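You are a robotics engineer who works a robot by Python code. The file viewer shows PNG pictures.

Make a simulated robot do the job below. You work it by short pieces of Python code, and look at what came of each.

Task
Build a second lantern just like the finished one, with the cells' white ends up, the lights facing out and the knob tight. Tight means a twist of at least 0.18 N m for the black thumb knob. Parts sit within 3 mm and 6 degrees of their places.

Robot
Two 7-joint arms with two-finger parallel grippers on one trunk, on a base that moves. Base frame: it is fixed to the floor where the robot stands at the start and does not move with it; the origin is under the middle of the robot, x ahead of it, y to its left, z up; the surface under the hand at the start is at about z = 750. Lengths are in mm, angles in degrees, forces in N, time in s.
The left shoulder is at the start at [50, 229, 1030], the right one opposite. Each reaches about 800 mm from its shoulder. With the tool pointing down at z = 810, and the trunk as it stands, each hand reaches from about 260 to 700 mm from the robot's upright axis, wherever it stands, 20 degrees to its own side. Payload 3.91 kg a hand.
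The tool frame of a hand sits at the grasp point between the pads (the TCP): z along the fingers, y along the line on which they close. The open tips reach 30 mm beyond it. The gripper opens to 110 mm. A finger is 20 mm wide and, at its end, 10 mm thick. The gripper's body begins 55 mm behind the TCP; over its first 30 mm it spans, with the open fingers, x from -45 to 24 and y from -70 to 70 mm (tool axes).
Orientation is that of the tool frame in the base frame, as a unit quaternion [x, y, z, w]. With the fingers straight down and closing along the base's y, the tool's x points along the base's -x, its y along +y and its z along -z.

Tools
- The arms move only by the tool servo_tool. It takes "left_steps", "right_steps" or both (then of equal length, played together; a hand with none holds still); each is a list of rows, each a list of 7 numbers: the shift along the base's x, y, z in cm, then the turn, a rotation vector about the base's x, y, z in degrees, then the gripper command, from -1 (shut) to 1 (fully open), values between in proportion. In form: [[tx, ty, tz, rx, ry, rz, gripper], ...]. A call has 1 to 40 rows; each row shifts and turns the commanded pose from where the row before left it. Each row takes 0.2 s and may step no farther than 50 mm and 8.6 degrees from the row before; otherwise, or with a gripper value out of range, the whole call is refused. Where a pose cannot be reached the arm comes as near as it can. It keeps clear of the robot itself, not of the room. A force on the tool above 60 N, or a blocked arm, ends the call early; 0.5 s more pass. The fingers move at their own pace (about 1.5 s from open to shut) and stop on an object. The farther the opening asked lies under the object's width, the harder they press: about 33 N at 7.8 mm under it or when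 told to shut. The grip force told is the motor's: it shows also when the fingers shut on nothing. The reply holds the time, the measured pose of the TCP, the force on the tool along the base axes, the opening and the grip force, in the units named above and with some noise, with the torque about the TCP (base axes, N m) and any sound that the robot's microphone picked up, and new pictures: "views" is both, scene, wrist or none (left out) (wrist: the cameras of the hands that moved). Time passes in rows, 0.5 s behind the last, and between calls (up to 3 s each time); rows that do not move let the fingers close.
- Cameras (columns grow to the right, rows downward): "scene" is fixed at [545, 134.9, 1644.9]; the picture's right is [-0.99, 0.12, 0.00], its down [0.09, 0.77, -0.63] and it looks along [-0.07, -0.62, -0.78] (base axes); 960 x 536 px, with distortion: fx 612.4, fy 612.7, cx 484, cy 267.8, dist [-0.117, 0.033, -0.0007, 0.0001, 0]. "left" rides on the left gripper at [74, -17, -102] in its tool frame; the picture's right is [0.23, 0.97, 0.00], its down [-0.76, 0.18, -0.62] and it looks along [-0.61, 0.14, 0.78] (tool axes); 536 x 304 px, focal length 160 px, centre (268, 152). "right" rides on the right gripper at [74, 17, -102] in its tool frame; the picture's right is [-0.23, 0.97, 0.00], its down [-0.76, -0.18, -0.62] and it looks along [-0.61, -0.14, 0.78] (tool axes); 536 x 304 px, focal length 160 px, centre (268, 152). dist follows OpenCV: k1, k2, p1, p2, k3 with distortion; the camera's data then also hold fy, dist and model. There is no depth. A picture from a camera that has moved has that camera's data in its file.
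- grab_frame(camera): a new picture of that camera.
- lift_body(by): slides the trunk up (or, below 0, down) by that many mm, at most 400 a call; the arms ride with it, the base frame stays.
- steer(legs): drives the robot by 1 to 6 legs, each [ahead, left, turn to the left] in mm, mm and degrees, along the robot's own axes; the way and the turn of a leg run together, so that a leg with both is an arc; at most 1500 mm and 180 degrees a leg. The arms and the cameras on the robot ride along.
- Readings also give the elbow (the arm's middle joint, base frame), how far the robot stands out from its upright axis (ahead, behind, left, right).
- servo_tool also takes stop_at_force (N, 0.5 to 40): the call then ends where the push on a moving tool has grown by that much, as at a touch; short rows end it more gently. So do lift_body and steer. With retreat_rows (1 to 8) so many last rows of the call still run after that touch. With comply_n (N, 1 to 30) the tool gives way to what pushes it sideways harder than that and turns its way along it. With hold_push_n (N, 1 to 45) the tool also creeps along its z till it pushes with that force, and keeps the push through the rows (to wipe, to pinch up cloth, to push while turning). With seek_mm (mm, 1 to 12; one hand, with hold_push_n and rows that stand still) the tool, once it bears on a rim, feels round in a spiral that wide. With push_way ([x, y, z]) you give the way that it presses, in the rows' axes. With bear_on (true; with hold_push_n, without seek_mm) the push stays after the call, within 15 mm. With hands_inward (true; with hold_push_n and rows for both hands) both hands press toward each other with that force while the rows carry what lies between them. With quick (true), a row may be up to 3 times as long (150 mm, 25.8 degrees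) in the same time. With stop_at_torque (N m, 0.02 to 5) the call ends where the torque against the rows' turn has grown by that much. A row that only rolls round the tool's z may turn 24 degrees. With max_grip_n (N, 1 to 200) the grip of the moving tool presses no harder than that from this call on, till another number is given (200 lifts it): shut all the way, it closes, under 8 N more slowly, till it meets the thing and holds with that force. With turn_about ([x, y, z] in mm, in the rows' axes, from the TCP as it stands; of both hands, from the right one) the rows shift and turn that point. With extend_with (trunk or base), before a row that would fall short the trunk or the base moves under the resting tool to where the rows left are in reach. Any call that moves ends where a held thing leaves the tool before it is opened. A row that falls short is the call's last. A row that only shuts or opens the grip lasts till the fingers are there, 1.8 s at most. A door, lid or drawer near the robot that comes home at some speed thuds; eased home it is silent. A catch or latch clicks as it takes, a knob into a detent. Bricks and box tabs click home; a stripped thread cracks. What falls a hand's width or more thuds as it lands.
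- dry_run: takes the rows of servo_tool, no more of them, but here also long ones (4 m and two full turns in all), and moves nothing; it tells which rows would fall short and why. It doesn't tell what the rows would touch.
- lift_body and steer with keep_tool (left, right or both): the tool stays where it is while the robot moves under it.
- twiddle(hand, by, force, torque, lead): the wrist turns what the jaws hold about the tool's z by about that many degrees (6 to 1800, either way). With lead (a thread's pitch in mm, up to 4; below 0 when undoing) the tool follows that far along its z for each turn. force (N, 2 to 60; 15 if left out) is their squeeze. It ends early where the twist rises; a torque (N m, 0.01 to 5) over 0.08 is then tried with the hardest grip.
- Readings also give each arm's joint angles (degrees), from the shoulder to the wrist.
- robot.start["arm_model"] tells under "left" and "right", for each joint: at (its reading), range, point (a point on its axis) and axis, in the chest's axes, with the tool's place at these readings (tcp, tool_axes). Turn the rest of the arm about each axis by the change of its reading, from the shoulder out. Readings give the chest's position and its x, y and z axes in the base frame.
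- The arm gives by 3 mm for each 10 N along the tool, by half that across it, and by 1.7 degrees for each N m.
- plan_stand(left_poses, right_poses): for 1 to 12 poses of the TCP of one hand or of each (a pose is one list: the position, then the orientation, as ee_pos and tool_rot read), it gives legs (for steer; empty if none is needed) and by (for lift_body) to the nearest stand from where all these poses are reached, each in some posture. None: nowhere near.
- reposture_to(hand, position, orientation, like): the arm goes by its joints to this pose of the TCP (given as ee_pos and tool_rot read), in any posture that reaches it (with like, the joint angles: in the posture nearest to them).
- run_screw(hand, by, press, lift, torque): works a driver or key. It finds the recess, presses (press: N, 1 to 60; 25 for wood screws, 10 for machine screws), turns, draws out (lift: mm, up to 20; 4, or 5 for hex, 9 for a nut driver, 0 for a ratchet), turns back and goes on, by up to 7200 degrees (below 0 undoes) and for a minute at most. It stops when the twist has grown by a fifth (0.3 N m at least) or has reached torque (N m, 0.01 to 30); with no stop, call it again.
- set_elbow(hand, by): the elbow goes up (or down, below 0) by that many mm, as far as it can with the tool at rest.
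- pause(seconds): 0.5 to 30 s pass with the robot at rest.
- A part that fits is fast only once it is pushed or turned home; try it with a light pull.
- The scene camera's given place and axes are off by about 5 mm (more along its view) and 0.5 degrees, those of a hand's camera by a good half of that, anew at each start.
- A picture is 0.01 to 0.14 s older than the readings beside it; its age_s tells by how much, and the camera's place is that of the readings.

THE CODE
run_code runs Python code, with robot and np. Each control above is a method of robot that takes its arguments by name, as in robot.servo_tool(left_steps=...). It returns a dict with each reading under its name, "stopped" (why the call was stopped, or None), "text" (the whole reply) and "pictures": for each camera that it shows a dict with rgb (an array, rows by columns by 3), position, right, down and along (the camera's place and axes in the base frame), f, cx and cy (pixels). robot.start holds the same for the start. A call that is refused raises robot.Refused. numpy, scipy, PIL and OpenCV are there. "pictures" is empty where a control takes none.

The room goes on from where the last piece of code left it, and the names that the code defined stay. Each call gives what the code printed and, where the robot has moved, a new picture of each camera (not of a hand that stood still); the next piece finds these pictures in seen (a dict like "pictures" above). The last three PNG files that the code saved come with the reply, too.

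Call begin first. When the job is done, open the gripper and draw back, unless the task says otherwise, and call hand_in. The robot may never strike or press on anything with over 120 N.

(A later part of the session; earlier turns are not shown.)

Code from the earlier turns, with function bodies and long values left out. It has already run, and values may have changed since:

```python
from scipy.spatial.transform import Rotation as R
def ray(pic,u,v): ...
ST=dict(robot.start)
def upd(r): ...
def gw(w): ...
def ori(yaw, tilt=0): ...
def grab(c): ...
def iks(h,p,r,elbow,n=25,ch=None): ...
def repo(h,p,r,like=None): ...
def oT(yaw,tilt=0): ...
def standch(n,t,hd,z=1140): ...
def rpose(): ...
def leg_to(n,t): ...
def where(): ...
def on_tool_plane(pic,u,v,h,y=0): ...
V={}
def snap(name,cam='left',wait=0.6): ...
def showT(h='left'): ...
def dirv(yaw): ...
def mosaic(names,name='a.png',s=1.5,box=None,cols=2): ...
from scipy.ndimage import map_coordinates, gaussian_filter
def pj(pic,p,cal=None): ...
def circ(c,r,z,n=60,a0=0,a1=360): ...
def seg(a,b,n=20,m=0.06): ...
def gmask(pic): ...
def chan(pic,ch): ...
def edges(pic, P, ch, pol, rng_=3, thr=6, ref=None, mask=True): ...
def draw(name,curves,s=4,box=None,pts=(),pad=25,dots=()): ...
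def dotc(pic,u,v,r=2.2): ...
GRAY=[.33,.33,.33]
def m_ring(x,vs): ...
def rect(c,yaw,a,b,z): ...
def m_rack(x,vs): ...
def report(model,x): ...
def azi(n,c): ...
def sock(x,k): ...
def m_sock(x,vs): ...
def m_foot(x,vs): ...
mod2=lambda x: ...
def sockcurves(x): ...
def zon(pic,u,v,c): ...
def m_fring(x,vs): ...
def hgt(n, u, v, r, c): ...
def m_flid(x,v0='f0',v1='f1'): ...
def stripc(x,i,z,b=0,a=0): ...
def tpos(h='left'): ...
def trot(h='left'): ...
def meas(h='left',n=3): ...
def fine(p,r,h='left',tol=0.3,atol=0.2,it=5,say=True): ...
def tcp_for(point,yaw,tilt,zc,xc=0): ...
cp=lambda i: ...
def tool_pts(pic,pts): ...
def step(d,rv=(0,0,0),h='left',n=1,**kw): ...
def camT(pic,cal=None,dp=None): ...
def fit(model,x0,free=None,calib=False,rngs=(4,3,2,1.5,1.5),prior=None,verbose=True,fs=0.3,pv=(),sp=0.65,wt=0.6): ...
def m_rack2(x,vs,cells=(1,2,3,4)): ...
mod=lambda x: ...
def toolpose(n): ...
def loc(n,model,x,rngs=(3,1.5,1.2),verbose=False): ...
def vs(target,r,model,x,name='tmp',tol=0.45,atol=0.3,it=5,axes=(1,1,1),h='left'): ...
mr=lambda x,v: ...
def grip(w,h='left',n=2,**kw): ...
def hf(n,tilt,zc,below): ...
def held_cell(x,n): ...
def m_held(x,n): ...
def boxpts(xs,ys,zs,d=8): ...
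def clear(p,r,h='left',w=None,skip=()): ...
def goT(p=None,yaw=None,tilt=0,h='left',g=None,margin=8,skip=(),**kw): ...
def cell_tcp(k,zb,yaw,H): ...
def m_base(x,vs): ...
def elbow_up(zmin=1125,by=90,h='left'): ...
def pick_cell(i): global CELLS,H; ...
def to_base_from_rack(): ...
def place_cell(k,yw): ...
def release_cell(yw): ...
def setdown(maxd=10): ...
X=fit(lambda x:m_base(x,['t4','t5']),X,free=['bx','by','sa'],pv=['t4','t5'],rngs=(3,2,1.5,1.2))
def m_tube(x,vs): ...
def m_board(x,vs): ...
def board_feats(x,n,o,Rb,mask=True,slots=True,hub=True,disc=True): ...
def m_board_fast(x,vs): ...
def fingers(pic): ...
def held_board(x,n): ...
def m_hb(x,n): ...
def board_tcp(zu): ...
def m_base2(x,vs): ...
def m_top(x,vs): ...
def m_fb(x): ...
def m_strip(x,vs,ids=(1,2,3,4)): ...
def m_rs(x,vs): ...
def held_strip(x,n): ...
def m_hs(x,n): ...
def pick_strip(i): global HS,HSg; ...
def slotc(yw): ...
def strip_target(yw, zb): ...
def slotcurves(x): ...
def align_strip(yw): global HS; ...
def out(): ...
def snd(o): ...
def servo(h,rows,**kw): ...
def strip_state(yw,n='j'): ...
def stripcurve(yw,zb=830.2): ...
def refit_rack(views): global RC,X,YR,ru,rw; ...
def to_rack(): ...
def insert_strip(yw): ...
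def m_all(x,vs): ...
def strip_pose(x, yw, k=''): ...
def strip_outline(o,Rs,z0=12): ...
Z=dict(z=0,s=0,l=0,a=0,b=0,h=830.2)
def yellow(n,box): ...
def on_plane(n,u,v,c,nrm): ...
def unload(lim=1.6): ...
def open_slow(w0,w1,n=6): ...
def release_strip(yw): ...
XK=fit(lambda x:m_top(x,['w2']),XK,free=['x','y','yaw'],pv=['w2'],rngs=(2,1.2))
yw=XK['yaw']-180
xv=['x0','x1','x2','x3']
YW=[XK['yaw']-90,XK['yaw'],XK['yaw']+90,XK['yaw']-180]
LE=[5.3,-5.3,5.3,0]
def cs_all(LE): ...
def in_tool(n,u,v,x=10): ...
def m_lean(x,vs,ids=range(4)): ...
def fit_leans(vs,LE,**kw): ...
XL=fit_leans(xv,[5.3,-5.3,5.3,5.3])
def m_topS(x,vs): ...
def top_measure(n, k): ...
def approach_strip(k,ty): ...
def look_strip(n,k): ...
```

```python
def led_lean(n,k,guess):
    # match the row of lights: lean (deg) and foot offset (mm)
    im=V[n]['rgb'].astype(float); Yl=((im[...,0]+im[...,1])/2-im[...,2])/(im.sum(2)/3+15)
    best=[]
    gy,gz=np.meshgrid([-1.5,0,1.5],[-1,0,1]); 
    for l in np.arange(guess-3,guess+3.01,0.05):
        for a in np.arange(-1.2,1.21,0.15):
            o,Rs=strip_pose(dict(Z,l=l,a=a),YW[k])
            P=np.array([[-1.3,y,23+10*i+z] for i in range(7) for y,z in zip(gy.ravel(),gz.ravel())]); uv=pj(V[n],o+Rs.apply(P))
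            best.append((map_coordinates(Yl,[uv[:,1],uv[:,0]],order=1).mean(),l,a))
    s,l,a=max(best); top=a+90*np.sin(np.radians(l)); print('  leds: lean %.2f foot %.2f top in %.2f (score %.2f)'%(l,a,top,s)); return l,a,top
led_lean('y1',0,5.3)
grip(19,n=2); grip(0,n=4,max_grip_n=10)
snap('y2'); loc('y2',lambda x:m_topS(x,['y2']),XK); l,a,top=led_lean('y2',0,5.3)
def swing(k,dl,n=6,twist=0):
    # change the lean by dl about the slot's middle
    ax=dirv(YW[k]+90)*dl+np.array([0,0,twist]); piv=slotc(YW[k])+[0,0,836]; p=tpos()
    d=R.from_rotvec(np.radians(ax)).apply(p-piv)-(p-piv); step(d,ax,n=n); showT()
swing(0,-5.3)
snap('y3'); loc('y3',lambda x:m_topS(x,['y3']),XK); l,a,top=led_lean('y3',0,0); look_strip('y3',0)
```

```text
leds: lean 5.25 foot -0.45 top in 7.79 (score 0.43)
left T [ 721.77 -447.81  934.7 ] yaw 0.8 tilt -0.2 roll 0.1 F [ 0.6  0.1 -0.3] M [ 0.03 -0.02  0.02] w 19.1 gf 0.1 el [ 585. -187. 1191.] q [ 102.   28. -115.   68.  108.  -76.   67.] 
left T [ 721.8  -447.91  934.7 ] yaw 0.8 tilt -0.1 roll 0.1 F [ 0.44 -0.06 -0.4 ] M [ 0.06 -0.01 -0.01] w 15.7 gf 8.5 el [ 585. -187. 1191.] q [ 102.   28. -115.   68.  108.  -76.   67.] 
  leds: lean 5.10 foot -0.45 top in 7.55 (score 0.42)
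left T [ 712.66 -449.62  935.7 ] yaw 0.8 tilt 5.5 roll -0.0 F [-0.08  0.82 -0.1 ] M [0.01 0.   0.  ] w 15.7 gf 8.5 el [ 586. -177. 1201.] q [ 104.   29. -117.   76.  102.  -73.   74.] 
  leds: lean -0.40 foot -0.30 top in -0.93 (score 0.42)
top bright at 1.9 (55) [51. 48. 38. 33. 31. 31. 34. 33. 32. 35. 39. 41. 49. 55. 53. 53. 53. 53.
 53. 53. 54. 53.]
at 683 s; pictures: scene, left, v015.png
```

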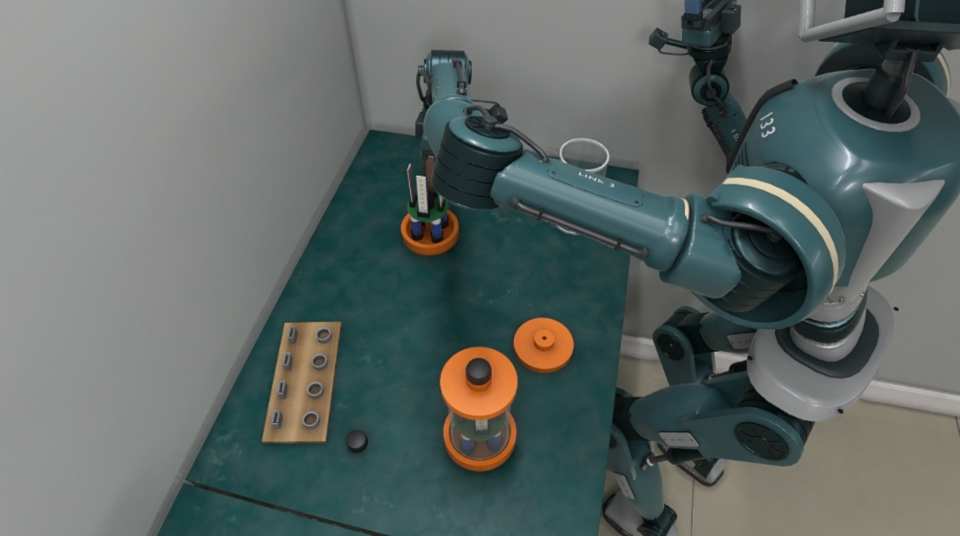

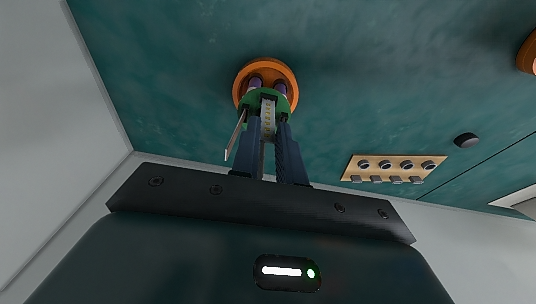

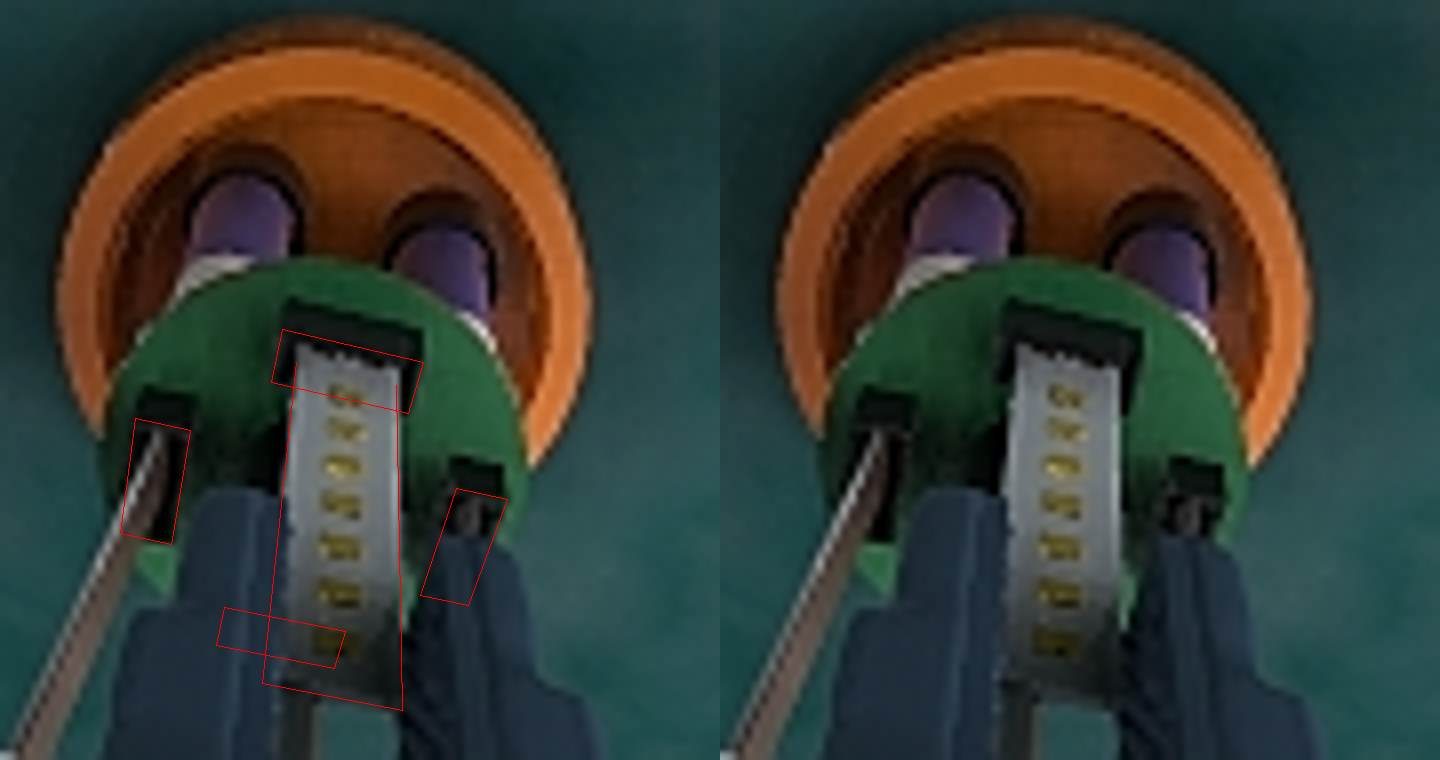

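```python
def sc(name=None):
    V['S']=dict(grab('scene'),cam='scene'); return draw('S',[],7,(390,140,470,260))
ims=[sc()]
swing(0,0.4,n=4,twist=2.5); ims.append(sc())
step([0,0,-2],n=3,stop_at_force=3); showT(); ims.append(sc())
snap('y3'); loc('y3',lambda x:m_topS(x,['y3']),XK); l,a,top=led_lean('y3',0,0)
grip(24,n=3); ims.append(sc())
snap('y4'); loc('y4',lambda x:m_topS(x,['y4']),XK); l,a,top=led_lean('y4',0,0)
step([0,0,40],n=5); 
mosaic(ims,out(),cols=4)
goT([670,-410,1000],-35,12,g=gw(100)); snap('x1'); loc('x1',lambda x:m_top(x,['x1']),XK)
draw('x1',cs_all([0,0,0,0]),7,pad=14).save(out())
```

```text
left T [ 712.71 -448.55  935.2 ] yaw 3.2 tilt 4.9 roll -0.0 F [-0.14  0.69  0.4 ] M [ 0.   -0.07  0.02] w 15.7 gf 8.3 el [ 583. -178. 1199.] q [ 104.   29. -117.   76.  102.  -73.   76.] 
left T [ 712.74 -448.64  935.2 ] yaw 3.2 tilt 4.8 roll -0.1 F [1.04 0.05 0.4 ] M [ 0.03 -0.06  0.  ] w 15.7 gf 8.2 el [ 583. -178. 1199.] q [ 104.   29. -117.   76.  102.  -73.   76.] stopped in row 3 (left hand): the force on the tool changed by as much as was asked; the commanded pose now lies on the row's line, as far along as the tool got
  leds: lean -0.00 foot -0.30 top in -0.30 (score 0.43)
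left T [ 712.8  -448.52  935.1 ] yaw 3.2 tilt 4.8 roll -0.1 F [-0.19  0.25  0.  ] M [ 0.01  0.03 -0.01] w 24.8 gf 0.0 el [ 583. -178. 1199.] q [ 104.   29. -117.   76.  102.  -73.   76.] 
  leds: lean 3.00 foot 1.20 top in 5.91 (score 0.40)
left T [ 669.06 -408.63 1001.3 ] yaw -34.5 tilt 12.6 roll 0.1 F [-0.93  0.52 -0.6 ] M [-0.    0.03  0.02] w 99.8 gf 0.0 el [ 572.  -96. 1224.] q [ 113.   44. -112.  100.   95.  -73.   49.]
at 691 s; pictures: scene, left, v017.png
```

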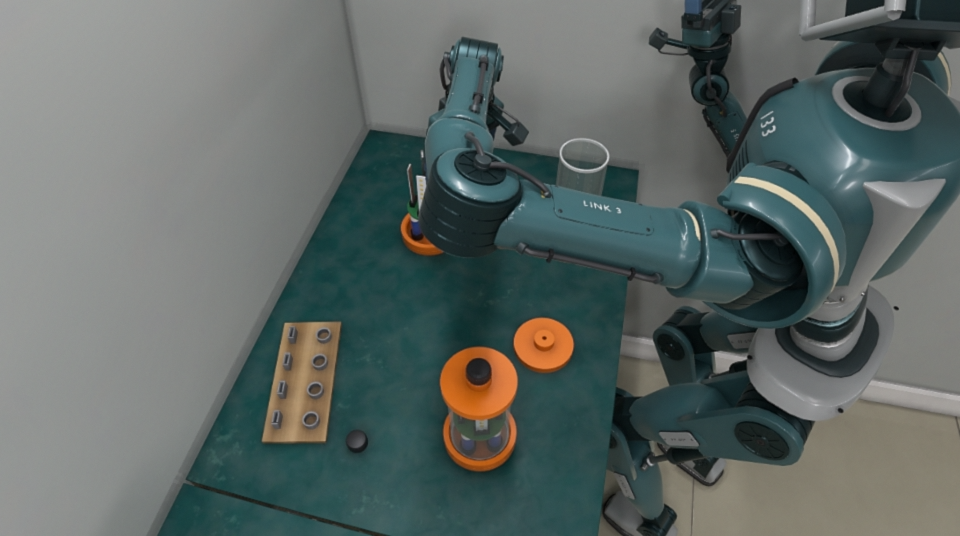

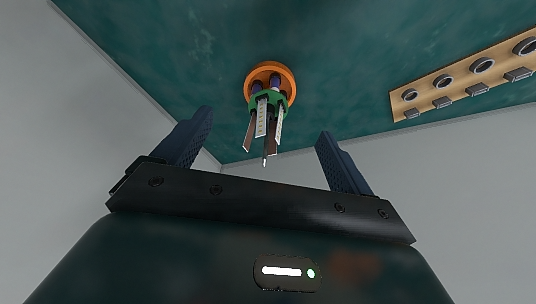

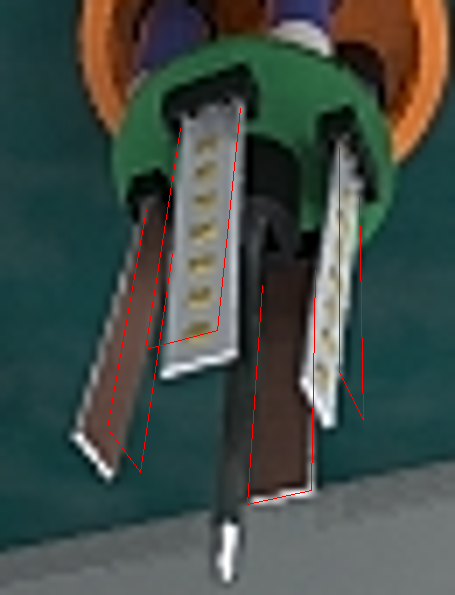

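```python
bcK=lambda:np.array([XK['x'],XK['y'],0])
def radial(n,k):
    p,r=toolpose(n); d=p-bcK(); return -d@dirv(YW[k]), d@dirv(YW[k]+90), p[2]
def nudge_out(k):
    ty=YW[k]; c=bcK()-3*dirv(ty)
    goT(c+[0,0,1005],ty,0,g=gw(11.5),skip=('rod',))
    vs(c+[0,0,1005],ori(ty,0),m_topS,XK,'y0',tol=0.7,atol=0.5,it=5,axes=(1,1,0))
    step([0,0,960-toolpose('y0')[0][2]],n=10,stop_at_force=2.5); assert not ST['stopped']
    vs(c+[0,0,960],ori(ty,0),m_topS,XK,'y0',tol=0.9,atol=0.5,it=3,axes=(1,1,0))
    step([0,0,941-toolpose('y0')[0][2]],n=8,stop_at_force=2.5); assert not ST['stopped']
    for i in range(8):
        snap('y1'); loc('y1',lambda x:m_topS(x,['y1']),XK); r,lat,z=radial('y1',k)
        gs=float(np.clip((26.7-(r+10))/1.57,0,5.3)); print('face at r %.1f lat %.1f z %.1f'%(r+10,lat,z),end='')
        l,a,top=led_lean('y1',k,gs)
        if abs(l)<0.6 and top<0.6: break
        d=min(26.4-(r+10),8) if i==0 else min(max(top+0.2,0.5)*0.6,3.0)
        step(-d*dirv(ty)-(0.6*lat if abs(lat)>0.8 else 0)*dirv(ty+90),n=max(3,int(d/0.35)))
    draw('y1',[strip_outline(*strip_pose(Z,YW[k]))],8,(225,55,315,150)).save(out())
    step(6*dirv(ty),n=8); snap('y2'); loc('y2',lambda x:m_topS(x,['y2']),XK); led_lean('y2',k,2.5)
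    step([0,0,62],n=8); showT()
nudge_out(0)
```

```text
left T [ 742.07 -449.81 1003.1 ] yaw 0.3 tilt 0.0 roll -0.2 F [ 0.   0.  -0.1] M [-0.01  0.01 -0.01] w 75.8 gf 0.0 el [ 582. -194. 1211.] q [ 106.   26. -112.   61.  110.  -85.   61.] 
  vs [1.63 0.75 0.  ] [ 0.27 -0.07  0.54] dp [-0.32  1.55  0.87]
  vs [-0.88 -0.6   0.  ] [-0.11 -0.29 -0.14] dp [ 0.26 -1.12  0.08]
  vs [ 0.56 -0.23  0.  ] [-0.12 -0.18 -0.22] dp [-0.46  0.7  -0.  ]
  vs [-0.88  1.7  -0.  ] [-0.08 -0.24 -0.17] dp [ 0.39 -0.07 -0.02]
  vs [ 0.74 -0.91  0.  ] [-0.09 -0.25 -0.23] dp [-0.88  0.35  0.12]
  vs [ 0.82 -0.85  0.  ] [-0.1  -0.25 -0.22] dp [-0.86  0.32  0.22]
  vs [ 0.04 -0.14 -0.  ] [-0.07 -0.14 -0.09] dp [ 0.79 -0.32  1.52]
face at r 12.6 lat -0.1 z 940.1  leds: lean 5.40 foot -0.60 top in 7.87 (score 0.44)
face at r 18.4 lat 0.9 z 940.6  leds: lean 4.80 foot -0.60 top in 6.93 (score 0.43)
face at r 22.5 lat -0.0 z 941.4  leds: lean 2.05 foot -0.30 top in 2.91 (score 0.39)
face at r 23.1 lat -1.7 z 940.1  leds: lean 1.63 foot -0.30 top in 2.26 (score 0.38)
face at r 25.9 lat 0.7 z 941.4  leds: lean -2.13 foot 0.15 top in -3.19 (score 0.35)
face at r 26.2 lat -0.7 z 940.2  leds: lean -1.95 foot 0.30 top in -2.76 (score 0.35)
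face at r 26.9 lat 0.5 z 941.0  leds: lean -2.25 foot -0.00 top in -3.53 (score 0.37)
face at r 26.9 lat 0.4 z 941.1  leds: lean -2.45 foot 0.30 top in -3.55 (score 0.36)
  leds: lean -0.50 foot -1.20 top in -1.99 (score 0.30)
left T [ 733.77 -448.8  1002.7 ] yaw 1.0 tilt -0.3 roll 0.2 F [ 0.33 -0.63 -0.2 ] M [-0.02 -0.03 -0.04] w 11.3 gf 0.1 el [ 580. -194. 1218.] q [ 107.   26. -113.   63.  111.  -84.   63.]
at 727 s; pictures: scene, left, v018.png
```

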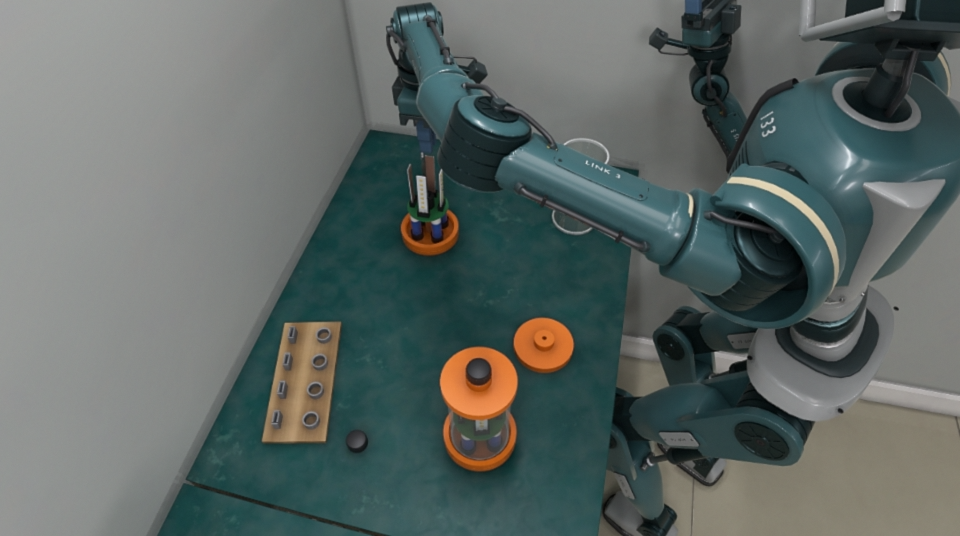

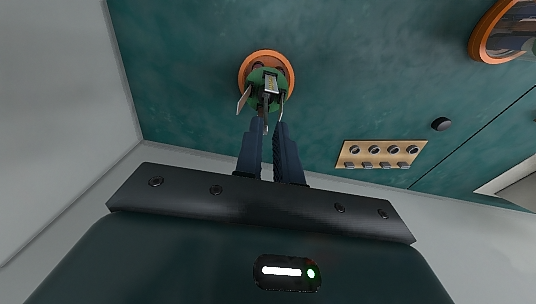

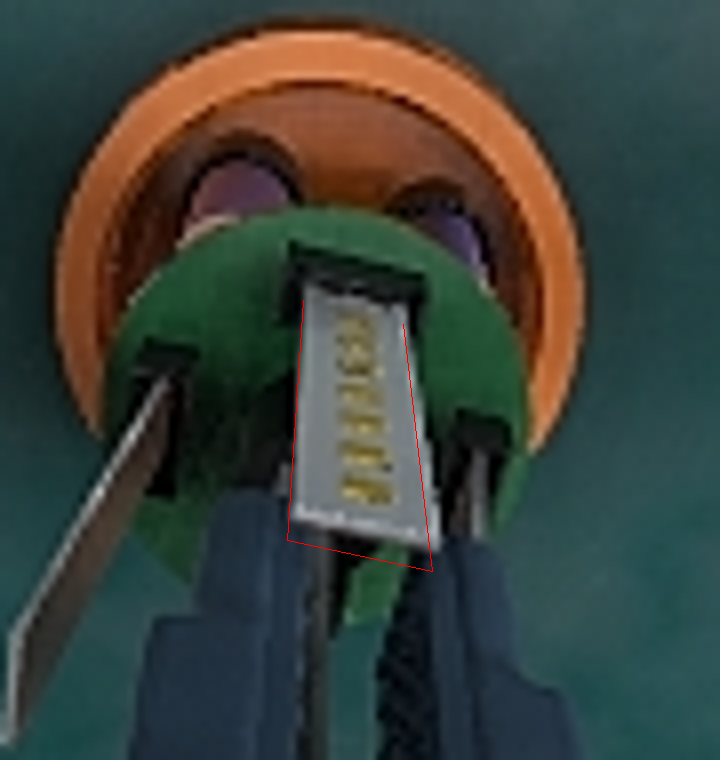

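```python
def survey(LE,views=((720,-365,1000,-70,10),(668,-440,1000,-10,12))):
    ns=[]
    for i,(a,b,c,y,t) in enumerate(views):
        goT([a,b,c],y,t,g=gw(100),say=False); n='z%d'%i; snap(n); loc(n,lambda x:m_topS(x,[n]),XK); ns.append(n)
    return ns
def coarse(ns):
    LE=[]
    for k in range(4):
        sc_=[]
        for l in np.arange(-6,6.01,0.2):
            o,Rs=strip_pose(dict(Z,l=l,a=-0.1*l),YW[k]); s=0
            for n in ns:
                I=chan(V[n],GRAY); f=lambda z:map_coordinates(I,pj(V[n],o+Rs.apply([[0,y,z] for y in np.linspace(-7,7,9)]))[:,::-1].T,order=1).mean()
                s+=f(90)-f(94)
            sc_.append((s,l))
        LE.append(max(sc_)[1])
    return LE
goT([720,-430,1010],-30,3,skip=('rod',))
ns=survey(None); LE=coarse(ns); print(LE); XL=fit_leans(ns,LE)
upd(robot.pause(seconds=30))
ns=survey(None); LE=coarse(ns); print(LE); XL=fit_leans(ns,LE)
```

```text
left T [ 722.05 -428.32 1009.5 ] yaw -30.2 tilt 3.2 roll 0.2 F [-0.51  0.25  0.7 ] M [-0.02 -0.02  0.01] w 11.3 gf 0.0 el [ 580. -156. 1221.] q [ 109.   33. -111.   75.  106.  -82.   38.] 
[np.float64(-2.1999999999999966), np.float64(-5.3999999999999995), np.float64(0.2000000000000055), np.float64(5.20000000000001)]
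0 yaw 1 lean -2.2 side -0.3 twist 1.7 foot 0.0 0.0 z 830.3 | middle in -1.7 top in -3.4 lat 0.4
1 yaw 91 lean -5.8 side -0.0 twist -0.1 foot 0.5 -0.0 z 830.2 | middle in -4.1 top in -8.7 lat 0.1
2 yaw 181 lean -0.1 side -0.1 twist -0.4 foot -0.0 0.0 z 830.2 | middle in -0.1 top in -0.1 lat 0.2
3 yaw -89 lean 5.3 side -0.1 twist -1.6 foot -0.5 -0.0 z 830.5 | middle in 3.6 top in 7.7 lat -0.1
[np.float64(-1.9999999999999964), np.float64(-5.3999999999999995), np.float64(5.329070518200751e-15), np.float64(5.000000000000011)]
0 yaw 1 lean -1.9 side -0.2 twist 2.4 foot -0.0 0.0 z 830.4 | middle in -1.5 top in -3.0 lat 0.2
1 yaw 91 lean -5.6 side 0.0 twist 0.0 foot 0.5 0.0 z 830.2 | middle in -3.9 top in -8.3 lat -0.0
2 yaw 181 lean -0.1 side -0.1 twist -0.3 foot -0.0 0.0 z 830.2 | middle in -0.1 top in -0.1 lat 0.2
3 yaw -89 lean 5.3 side -0.1 twist -0.8 foot -0.5 0.0 z 830.3 | middle in 3.7 top in 7.9 lat 0.1
at 769 s; pictures: scene, left, v019.png, v020.png
```

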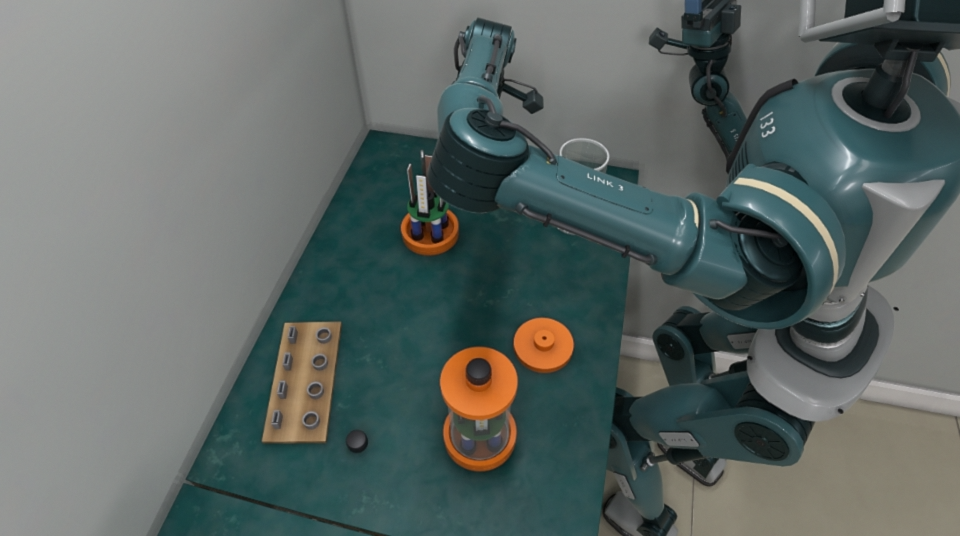

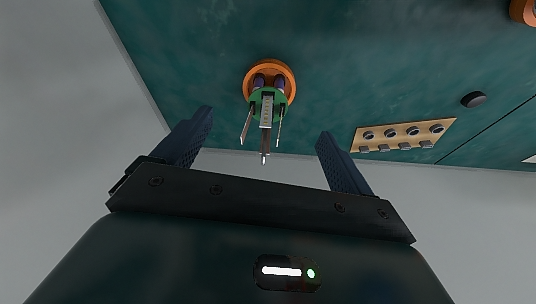

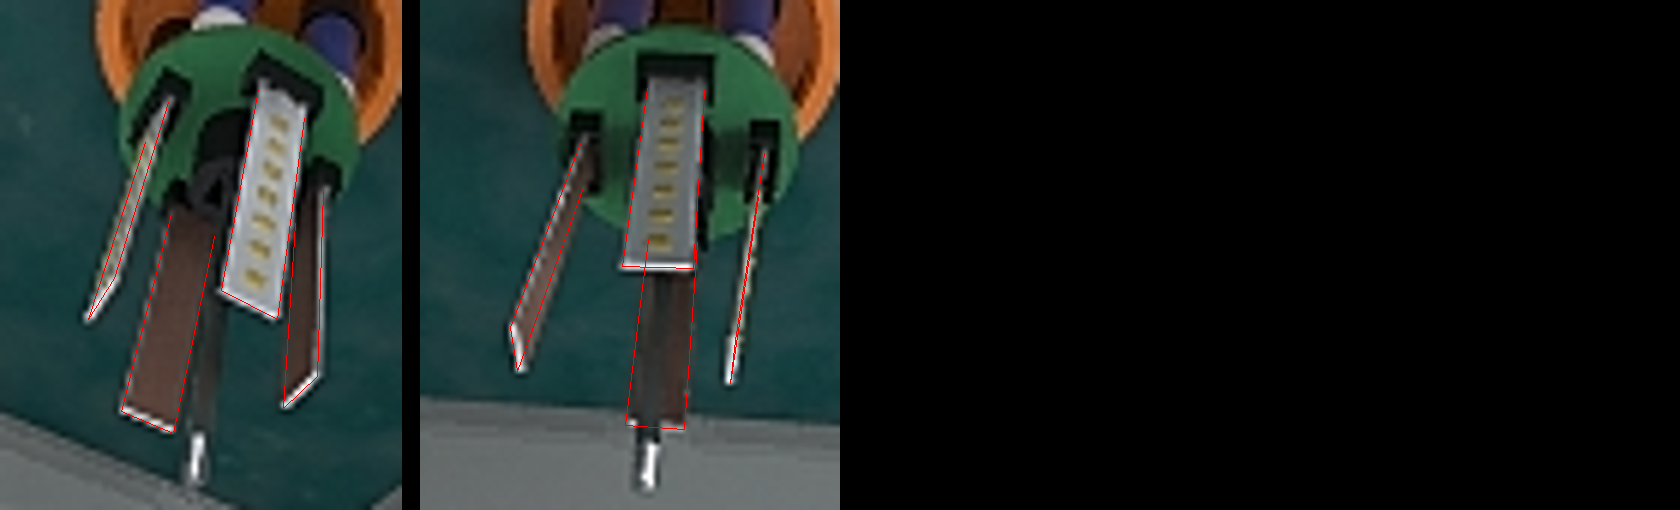

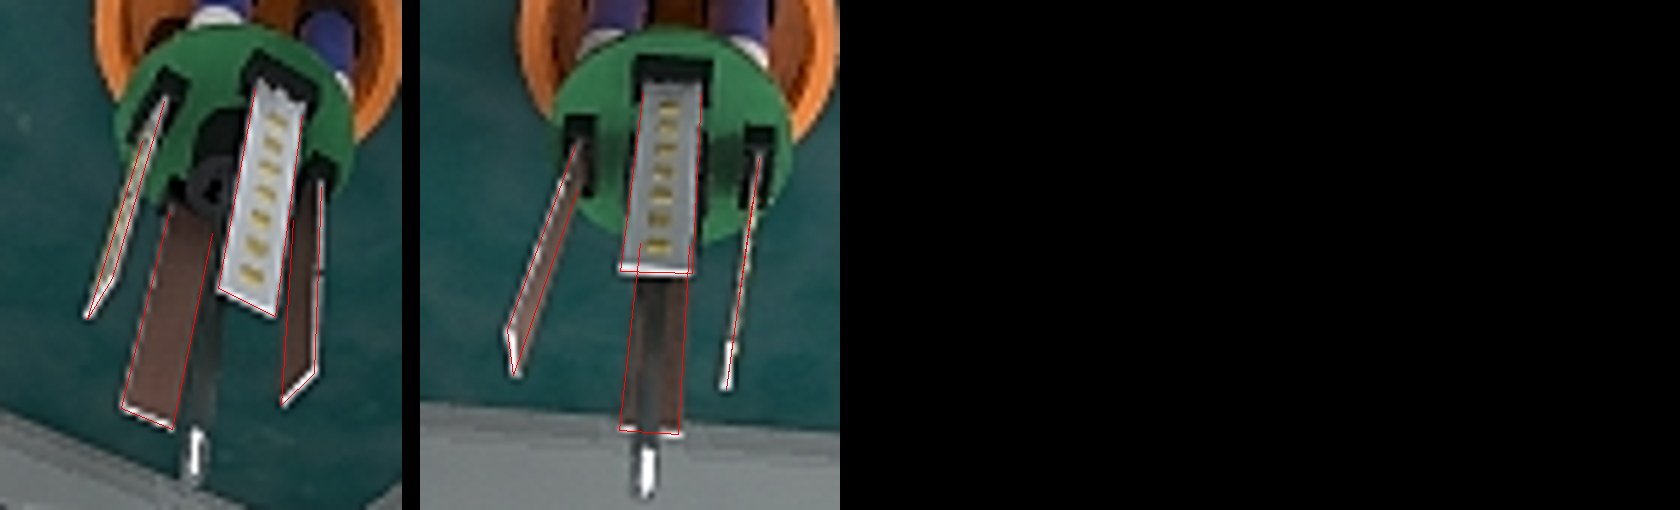

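```python
def nudge_out(k):
    ty=YW[k]; c=bcK()-3*dirv(ty)
    goT(c+[0,0,1008],ty,0,g=gw(11.5),skip=('rod',)); grip(11.5,n=3)
    vs(c+[0,0,1005],ori(ty,0),m_topS,XK,'y0',tol=0.8,atol=0.5,it=5,axes=(1,1,0))
    step([0,0,960-toolpose('y0')[0][2]],n=10,stop_at_force=2.5); assert not ST['stopped']
    vs(c+[0,0,960],ori(ty,0),m_topS,XK,'y0',tol=1.0,atol=0.5,it=3,axes=(1,1,0))
    step([0,0,941-toolpose('y0')[0][2]],n=8,stop_at_force=2.5); assert not ST['stopped']
    for i in range(10):
        snap('y1'); loc('y1',lambda x:m_topS(x,['y1']),XK); r,lat,z=radial('y1',k)
        gs=float(np.clip((25.4-(r+10))/1.57,0,5.3)); print('face at r %.1f lat %.1f z %.1f'%(r+10,lat,z),end='')
        l,a,top=led_lean('y1',k,gs)
        if l<0.6: break
        d=22.5-(r+10) if r+10<20.5 else max(24.3-(r+10),0.6)*0.7
        step(-d*dirv(ty)-(0.6*lat if abs(lat)>1.2 else 0)*dirv(ty+90),n=max(5,int(d/0.3)))
    draw('y1',[strip_outline(*strip_pose(Z,YW[k]))],8,(225,55,315,150)).save(out())
    step(6*dirv(ty),n=8); snap('y2'); loc('y2',lambda x:m_topS(x,['y2']),XK); led_lean('y2',k,max(l,-2))
    step([0,0,64],n=8); showT()
goT([720,-420,1012],-60,3)
nudge_out(3)
goT([735,-410,1012],-80,3,skip=('rod',))
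ns=survey(None); LE=coarse(ns); print(LE); XL=fit_leans(ns,LE)
```

```text
left T [ 720.11 -417.35 1012.6 ] yaw -60.3 tilt 2.8 roll -0.3 F [0.69 0.45 0.9 ] M [ 0.01  0.   -0.02] w 100.2 gf 0.0 el [ 582. -139. 1212.] q [ 107.   36. -107.   76.  105.  -84.    7.] 
left T [ 743.81 -447.83 1007.5 ] yaw -89.3 tilt 0.2 roll 0.0 F [0.38 0.13 0.4 ] M [ 0.01 -0.02  0.04] w 82.3 gf 0.1 el [ 583. -194. 1202.] q [ 104.   27. -105.   60.  105.  -88.  -28.] 
left T [ 743.91 -447.79 1007.6 ] yaw -89.1 tilt 0.1 roll 0.2 F [ 0.1  -0.28 -0.3 ] M [-0.02  0.02  0.01] w 61.3 gf 0.2 el [ 584. -195. 1196.] q [ 104.   27. -105.   60.  105.  -88.  -28.] 
  vs [ 0.97  2.01 -0.  ] [ 0.17  0.03 -0.14] dp [-1.08  0.93  0.07]
  vs [-0.32  0.23 -0.  ] [ 0.16  0.1  -0.12] dp [-0.64  0.85  0.16]
  vs [-0.75 -0.58 -0.  ] [ 0.17  0.16 -0.12] dp [-0.89  0.62 -0.17]
face at r 12.3 lat -0.1 z 941.0  leds: lean 4.65 foot 0.45 top in 7.75 (score 0.40)
face at r 21.9 lat 0.6 z 940.5  leds: lean 2.10 foot 0.15 top in 3.45 (score 0.36)
face at r 24.5 lat 0.5 z 940.3  leds: lean -0.23 foot 0.45 top in 0.09 (score 0.36)
  leds: lean 0.07 foot 0.45 top in 0.56 (score 0.35)
left T [ 745.92 -438.4  1004.5 ] yaw -89.1 tilt 0.1 roll 0.2 F [-0.44 -0.26 -0.4 ] M [0.04 0.04 0.02] w 11.8 gf 0.1 el [ 584. -185. 1200.] q [ 103.   28. -105.   62.  104.  -88.  -28.] 
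left T [ 733.42 -410.57 1011.8 ] yaw -80.0 tilt 3.2 roll 0.2 F [-0.73  0.27 -0.2 ] M [ 0.02 -0.03 -0.01] w 11.8 gf 0.0 el [ 585. -140. 1207.] q [ 107.   36. -107.   73.  106.  -85.  -16.] 
[np.float64(-2.799999999999997), np.float64(-5.199999999999999), np.float64(0.2000000000000055), np.float64(-0.19999999999999485)]
0 yaw 1 lean -2.9 side -0.4 twist 0.6 foot 0.1 0.0 z 830.3 | middle in -2.2 top in -4.5 lat 0.6
1 yaw 91 lean -5.7 side -0.0 twist -0.0 foot 0.5 0.0 z 830.2 | middle in -4.0 top in -8.5 lat 0.0
2 yaw 181 lean -0.1 side -0.1 twist -0.2 foot -0.0 0.0 z 830.3 | middle in -0.1 top in -0.1 lat 0.1
3 yaw -89 lean 0.3 side -0.2 twist 0.1 foot 0.0 0.1 z 830.1 | middle in 0.3 top in 0.5 lat 0.4
at 804 s; pictures: scene, left, v021.png, v022.png
```

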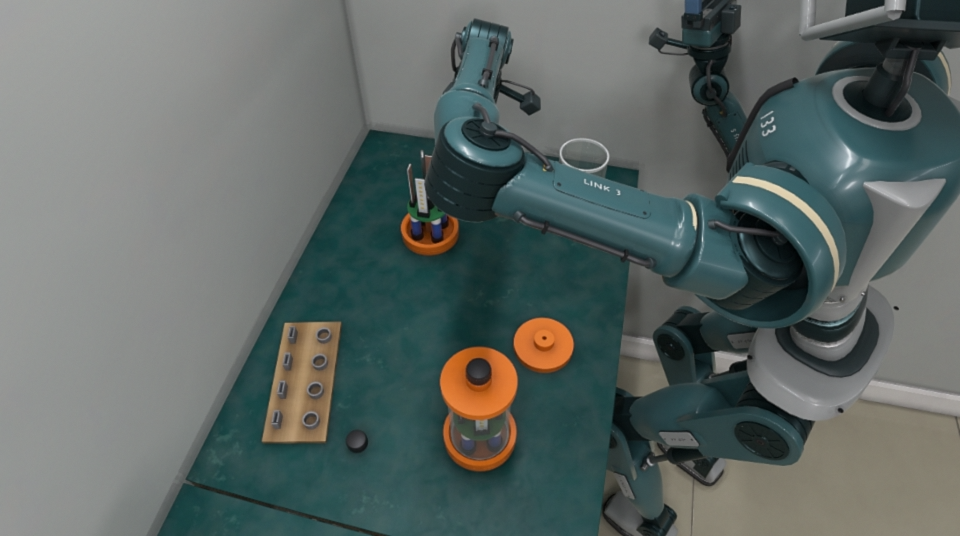

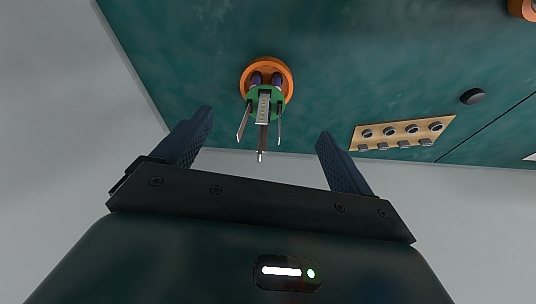

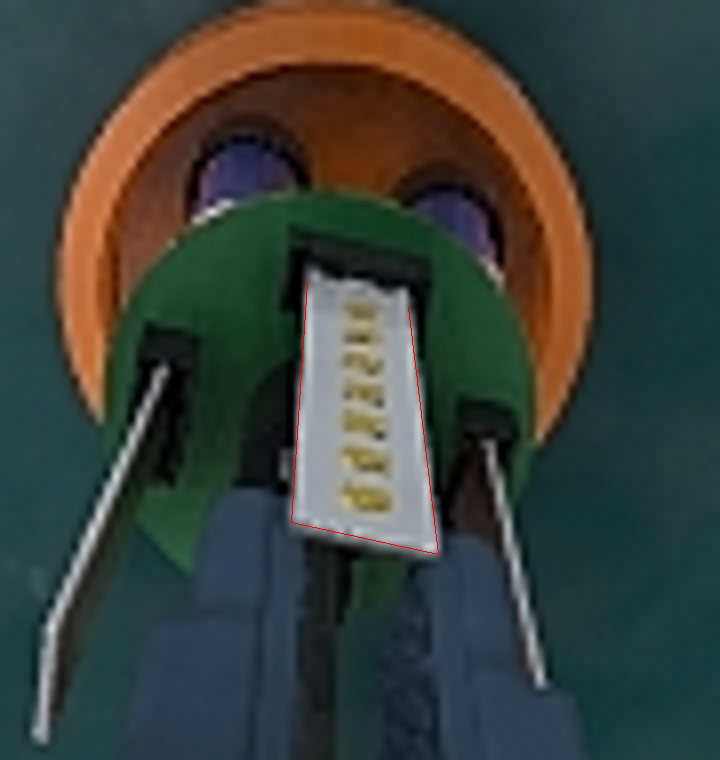

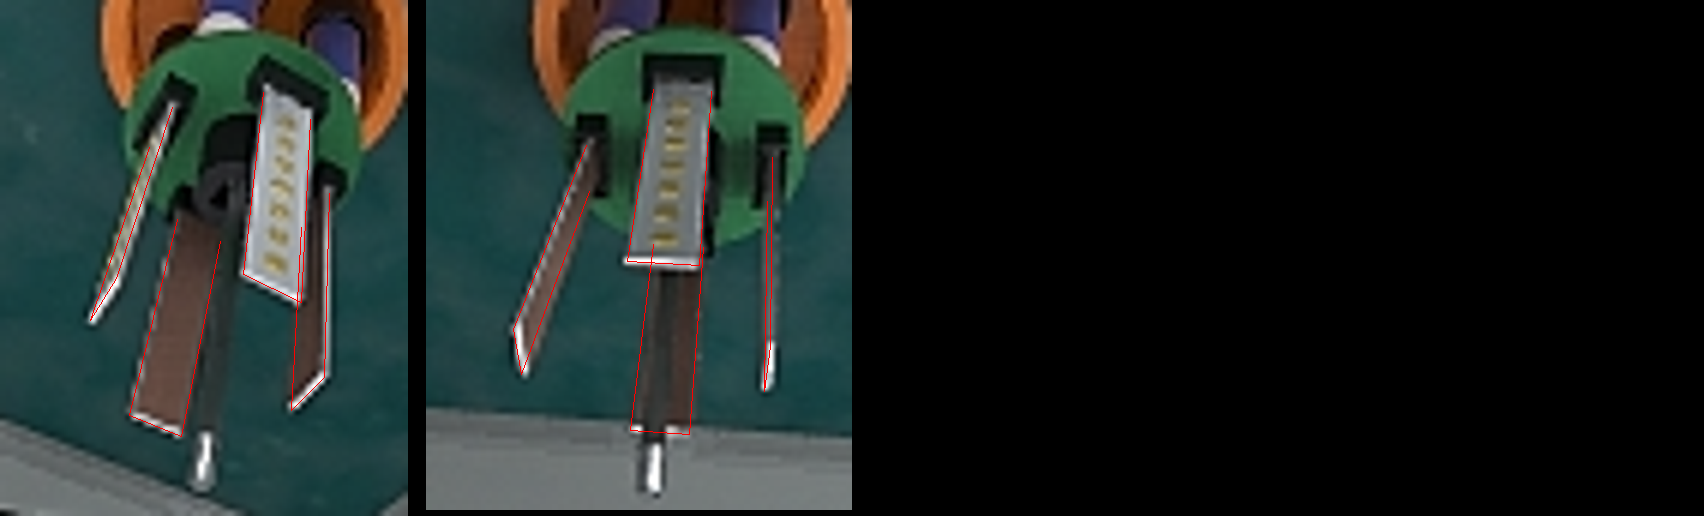

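```python
def nudge_in(k,l0):
    ty=YW[k]; c=bcK()-51*dirv(ty)
    goT(c+[0,0,1008],ty,0,g=gw(9),skip=('rod',)); grip(9,n=6,max_grip_n=200)
    goT(c+[0,0,965],ty,0,step=12)
    vs(c+[0,0,965],ori(ty,0),m_topS,XK,'y0',tol=1.2,atol=0.5,it=3,axes=(1,1,0))
    step([0,0,941-toolpose('y0')[0][2]],n=8,stop_at_force=2.5); assert not ST['stopped']
    for i in range(10):
        snap('y1'); loc('y1',lambda x:m_topS(x,['y1']),XK); r,lat,z=radial('y1',k)
        gs=float(np.clip((38.6-r)/1.57,l0,0)); print('tool at r %.1f lat %.1f z %.1f'%(r,lat,z),end='')
        l,a,top=led_lean('y1',k,gs)
        if (l>-0.6 and top>-1.0) or r<38.0: break
        d=r-41.5 if r>43.5 else max(r-39.3,0.7)*0.7
        step(d*dirv(ty)-(0.6*lat if abs(lat)>1.2 else 0)*dirv(ty+90),n=max(5,int(d/0.3)))
    draw('y1',[strip_outline(*strip_pose(Z,YW[k]))],8,(225,55,315,150)).save(out())
    step(-7*dirv(ty),n=8); snap('y2'); loc('y2',lambda x:m_topS(x,['y2']),XK); led_lean('y2',k,0)
    step([0,0,66],n=8); showT()
nudge_in(0,-3)
goT([700,-490,1010],45,0)
nudge_in(1,-5.4)
goT([700,-490,1012],45,0)
goT([690,-430,1012],-10,5)
ns=survey(None); LE=coarse(ns); print(LE); XL=fit_leans(ns,LE)
```

```text
left T [ 695.63 -450.93 1008.2 ] yaw 1.1 tilt 0.4 roll -0.1 F [ 0.08 -0.82  0.6 ] M [ 0.02 -0.03  0.02] w 85.2 gf 0.2 el [ 584. -174. 1217.] q [ 107.   30. -108.   75.  106.  -85.   73.] 
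left T [ 695.85 -450.95 1008.  ] yaw 1.0 tilt 0.3 roll 0.1 F [ 0.07 -0.19 -0.6 ] M [-0.02  0.03  0.01] w 8.7 gf 0.0 el [ 584. -174. 1217.] q [ 107.   30. -108.   75.  106.  -85.   73.] 
left T [ 693.55 -447.1   963.1 ] yaw 1.1 tilt -0.3 roll -0.1 F [ 0.06  0.44 -0.1 ] M [ 0.03  0.01 -0.01] w 8.7 gf 0.0 el [ 587. -171. 1199.] q [ 104.   30. -110.   77.  105.  -80.   73.] 
  vs [ 0.74 -0.41  0.  ] [ 0.17 -0.19 -0.16] dp [-1.02  1.28  0.34]
tool at r 52.4 lat -0.0 z 941.1  leds: lean -6.00 foot -1.20 top in -10.61 (score -0.08)
tool at r 41.9 lat 1.6 z 940.5  leds: lean -5.10 foot -1.20 top in -9.21 (score 0.06)
tool at r 40.1 lat -0.7 z 940.5  leds: lean 2.07 foot -0.00 top in 3.25 (score 0.23)
  leds: lean -2.70 foot -1.20 top in -5.44 (score -0.09)
left T [ 699.72 -447.16 1005.9 ] yaw 1.1 tilt -0.2 roll -0.1 F [ 0.   -0.32 -0.6 ] M [-0.04  0.02  0.02] w 8.7 gf 0.2 el [ 581. -171. 1216.] q [ 108.   30. -109.   74.  108.  -85.   71.] 
left T [ 698.72 -492.12 1011.2 ] yaw 45.0 tilt 0.1 roll 0.1 F [-0.67  0.4  -0.2 ] M [0. 0. 0.] w 8.7 gf 0.2 el [ 573. -221. 1224.] q [ 107.   21. -110.   64.  111.  -85.  114.] 
left T [ 746.6  -498.13 1005.7 ] yaw 90.5 tilt 0.1 roll 0.1 F [-0.42  0.59  0.3 ] M [-0.02  0.02  0.  ] w 8.7 gf 0.0 el [ 569. -258. 1208.] q [ 104.   14. -113.   45.  113.  -86.  148.] 
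left T [ 746.73 -498.19 1006.  ] yaw 90.7 tilt 0.1 roll -0.1 F [ 0.67 -0.72  0.2 ] M [-0.02 -0.03 -0.05] w 8.7 gf 0.1 el [ 569. -258. 1208.] q [ 104.   14. -113.   46.  113.  -86.  148.] 
left T [ 745.79 -501.28  965.8 ] yaw 90.7 tilt 0.1 roll -0.1 F [-0.36  0.72 -0.1 ] M [ 0.02 -0.    0.03] w 8.7 gf 0.1 el [ 570. -260. 1187.] q [ 101.   14. -115.   46.  113.  -82.  148.] 
  vs [ 0.6   1.92 -0.  ] [-0.13  0.09  0.03] dp [-0.1   0.35 -0.02]
  vs [ 0.07 -0.23 -0.  ] [-0.15  0.12  0.06] dp [-1.55  0.62  0.68]
tool at r 49.4 lat 1.1 z 942.8  leds: lean -8.20 foot -1.20 top in -14.04 (score -0.03)
tool at r 41.5 lat 0.6 z 941.7  leds: lean -4.84 foot -1.20 top in -8.79 (score 0.13)
tool at r 40.7 lat 0.2 z 941.8  leds: lean -2.56 foot 0.60 top in -3.41 (score 0.18)
tool at r 39.4 lat -0.3 z 941.1  leds: lean -1.55 foot 0.60 top in -1.83 (score 0.24)
tool at r 39.9 lat 0.9 z 941.7  leds: lean -3.81 foot -1.20 top in -7.18 (score 0.14)
tool at r 39.9 lat 1.0 z 942.1  leds: lean -3.62 foot -1.20 top in -6.88 (score 0.14)
tool at r 38.6 lat 0.2 z 941.8  leds: lean -0.52 foot 0.45 top in -0.37 (score 0.20)
  leds: lean -3.00 foot -1.20 top in -5.91 (score 0.05)
left T [ 744.47 -491.46 1008.8 ] yaw 90.7 tilt 0.1 roll -0.1 F [0.38 0.13 0.6 ] M [0.04 0.   0.01] w 8.7 gf 0.0 el [ 570. -247. 1215.] q [ 106.   16. -115.   48.  115.  -85.  149.] 
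left T [ 701.75 -491.69 1011.1 ] yaw 44.7 tilt -0.0 roll -0.1 F [0.18 0.38 0.2 ] M [0.03 0.   0.04] w 8.7 gf 0.0 el [ 574. -217. 1222.] q [ 108.   21. -111.   64.  111.  -85.  113.] 
left T [ 688.58 -430.19 1010.5 ] yaw -9.6 tilt 4.6 roll -0.1 F [ 0.47  0.17 -0.4 ] M [ 0.03 -0.02 -0.01] w 8.7 gf 0.0 el [ 578. -140. 1227.] q [ 110.   36. -109.   85.  102.  -82.   66.] 
[np.float64(3.4000000000000092), np.float64(0.2000000000000055), np.float64(5.329070518200751e-15), np.float64(-0.5999999999999952)]
0 yaw 1 lean 3.7 side -0.0 twist 0.7 foot -0.3 0.1 z 830.2 | middle in 2.6 top in 5.4 lat 0.2
1 yaw 91 lean -0.0 side 0.2 twist -1.0 foot 0.2 -0.1 z 830.3 | middle in 0.1 top in 0.1 lat -0.4
2 yaw 181 lean -0.2 side -0.0 twist 0.1 foot -0.0 -0.0 z 830.3 | middle in -0.1 top in -0.3 lat 0.0
3 yaw -89 lean 0.0 side -0.2 twist 0.5 foot -0.0 0.1 z 830.0 | middle in -0.0 top in 0.0 lat 0.4
at 865 s; pictures: scene, left, v023.png, v024.png, v025.png
```

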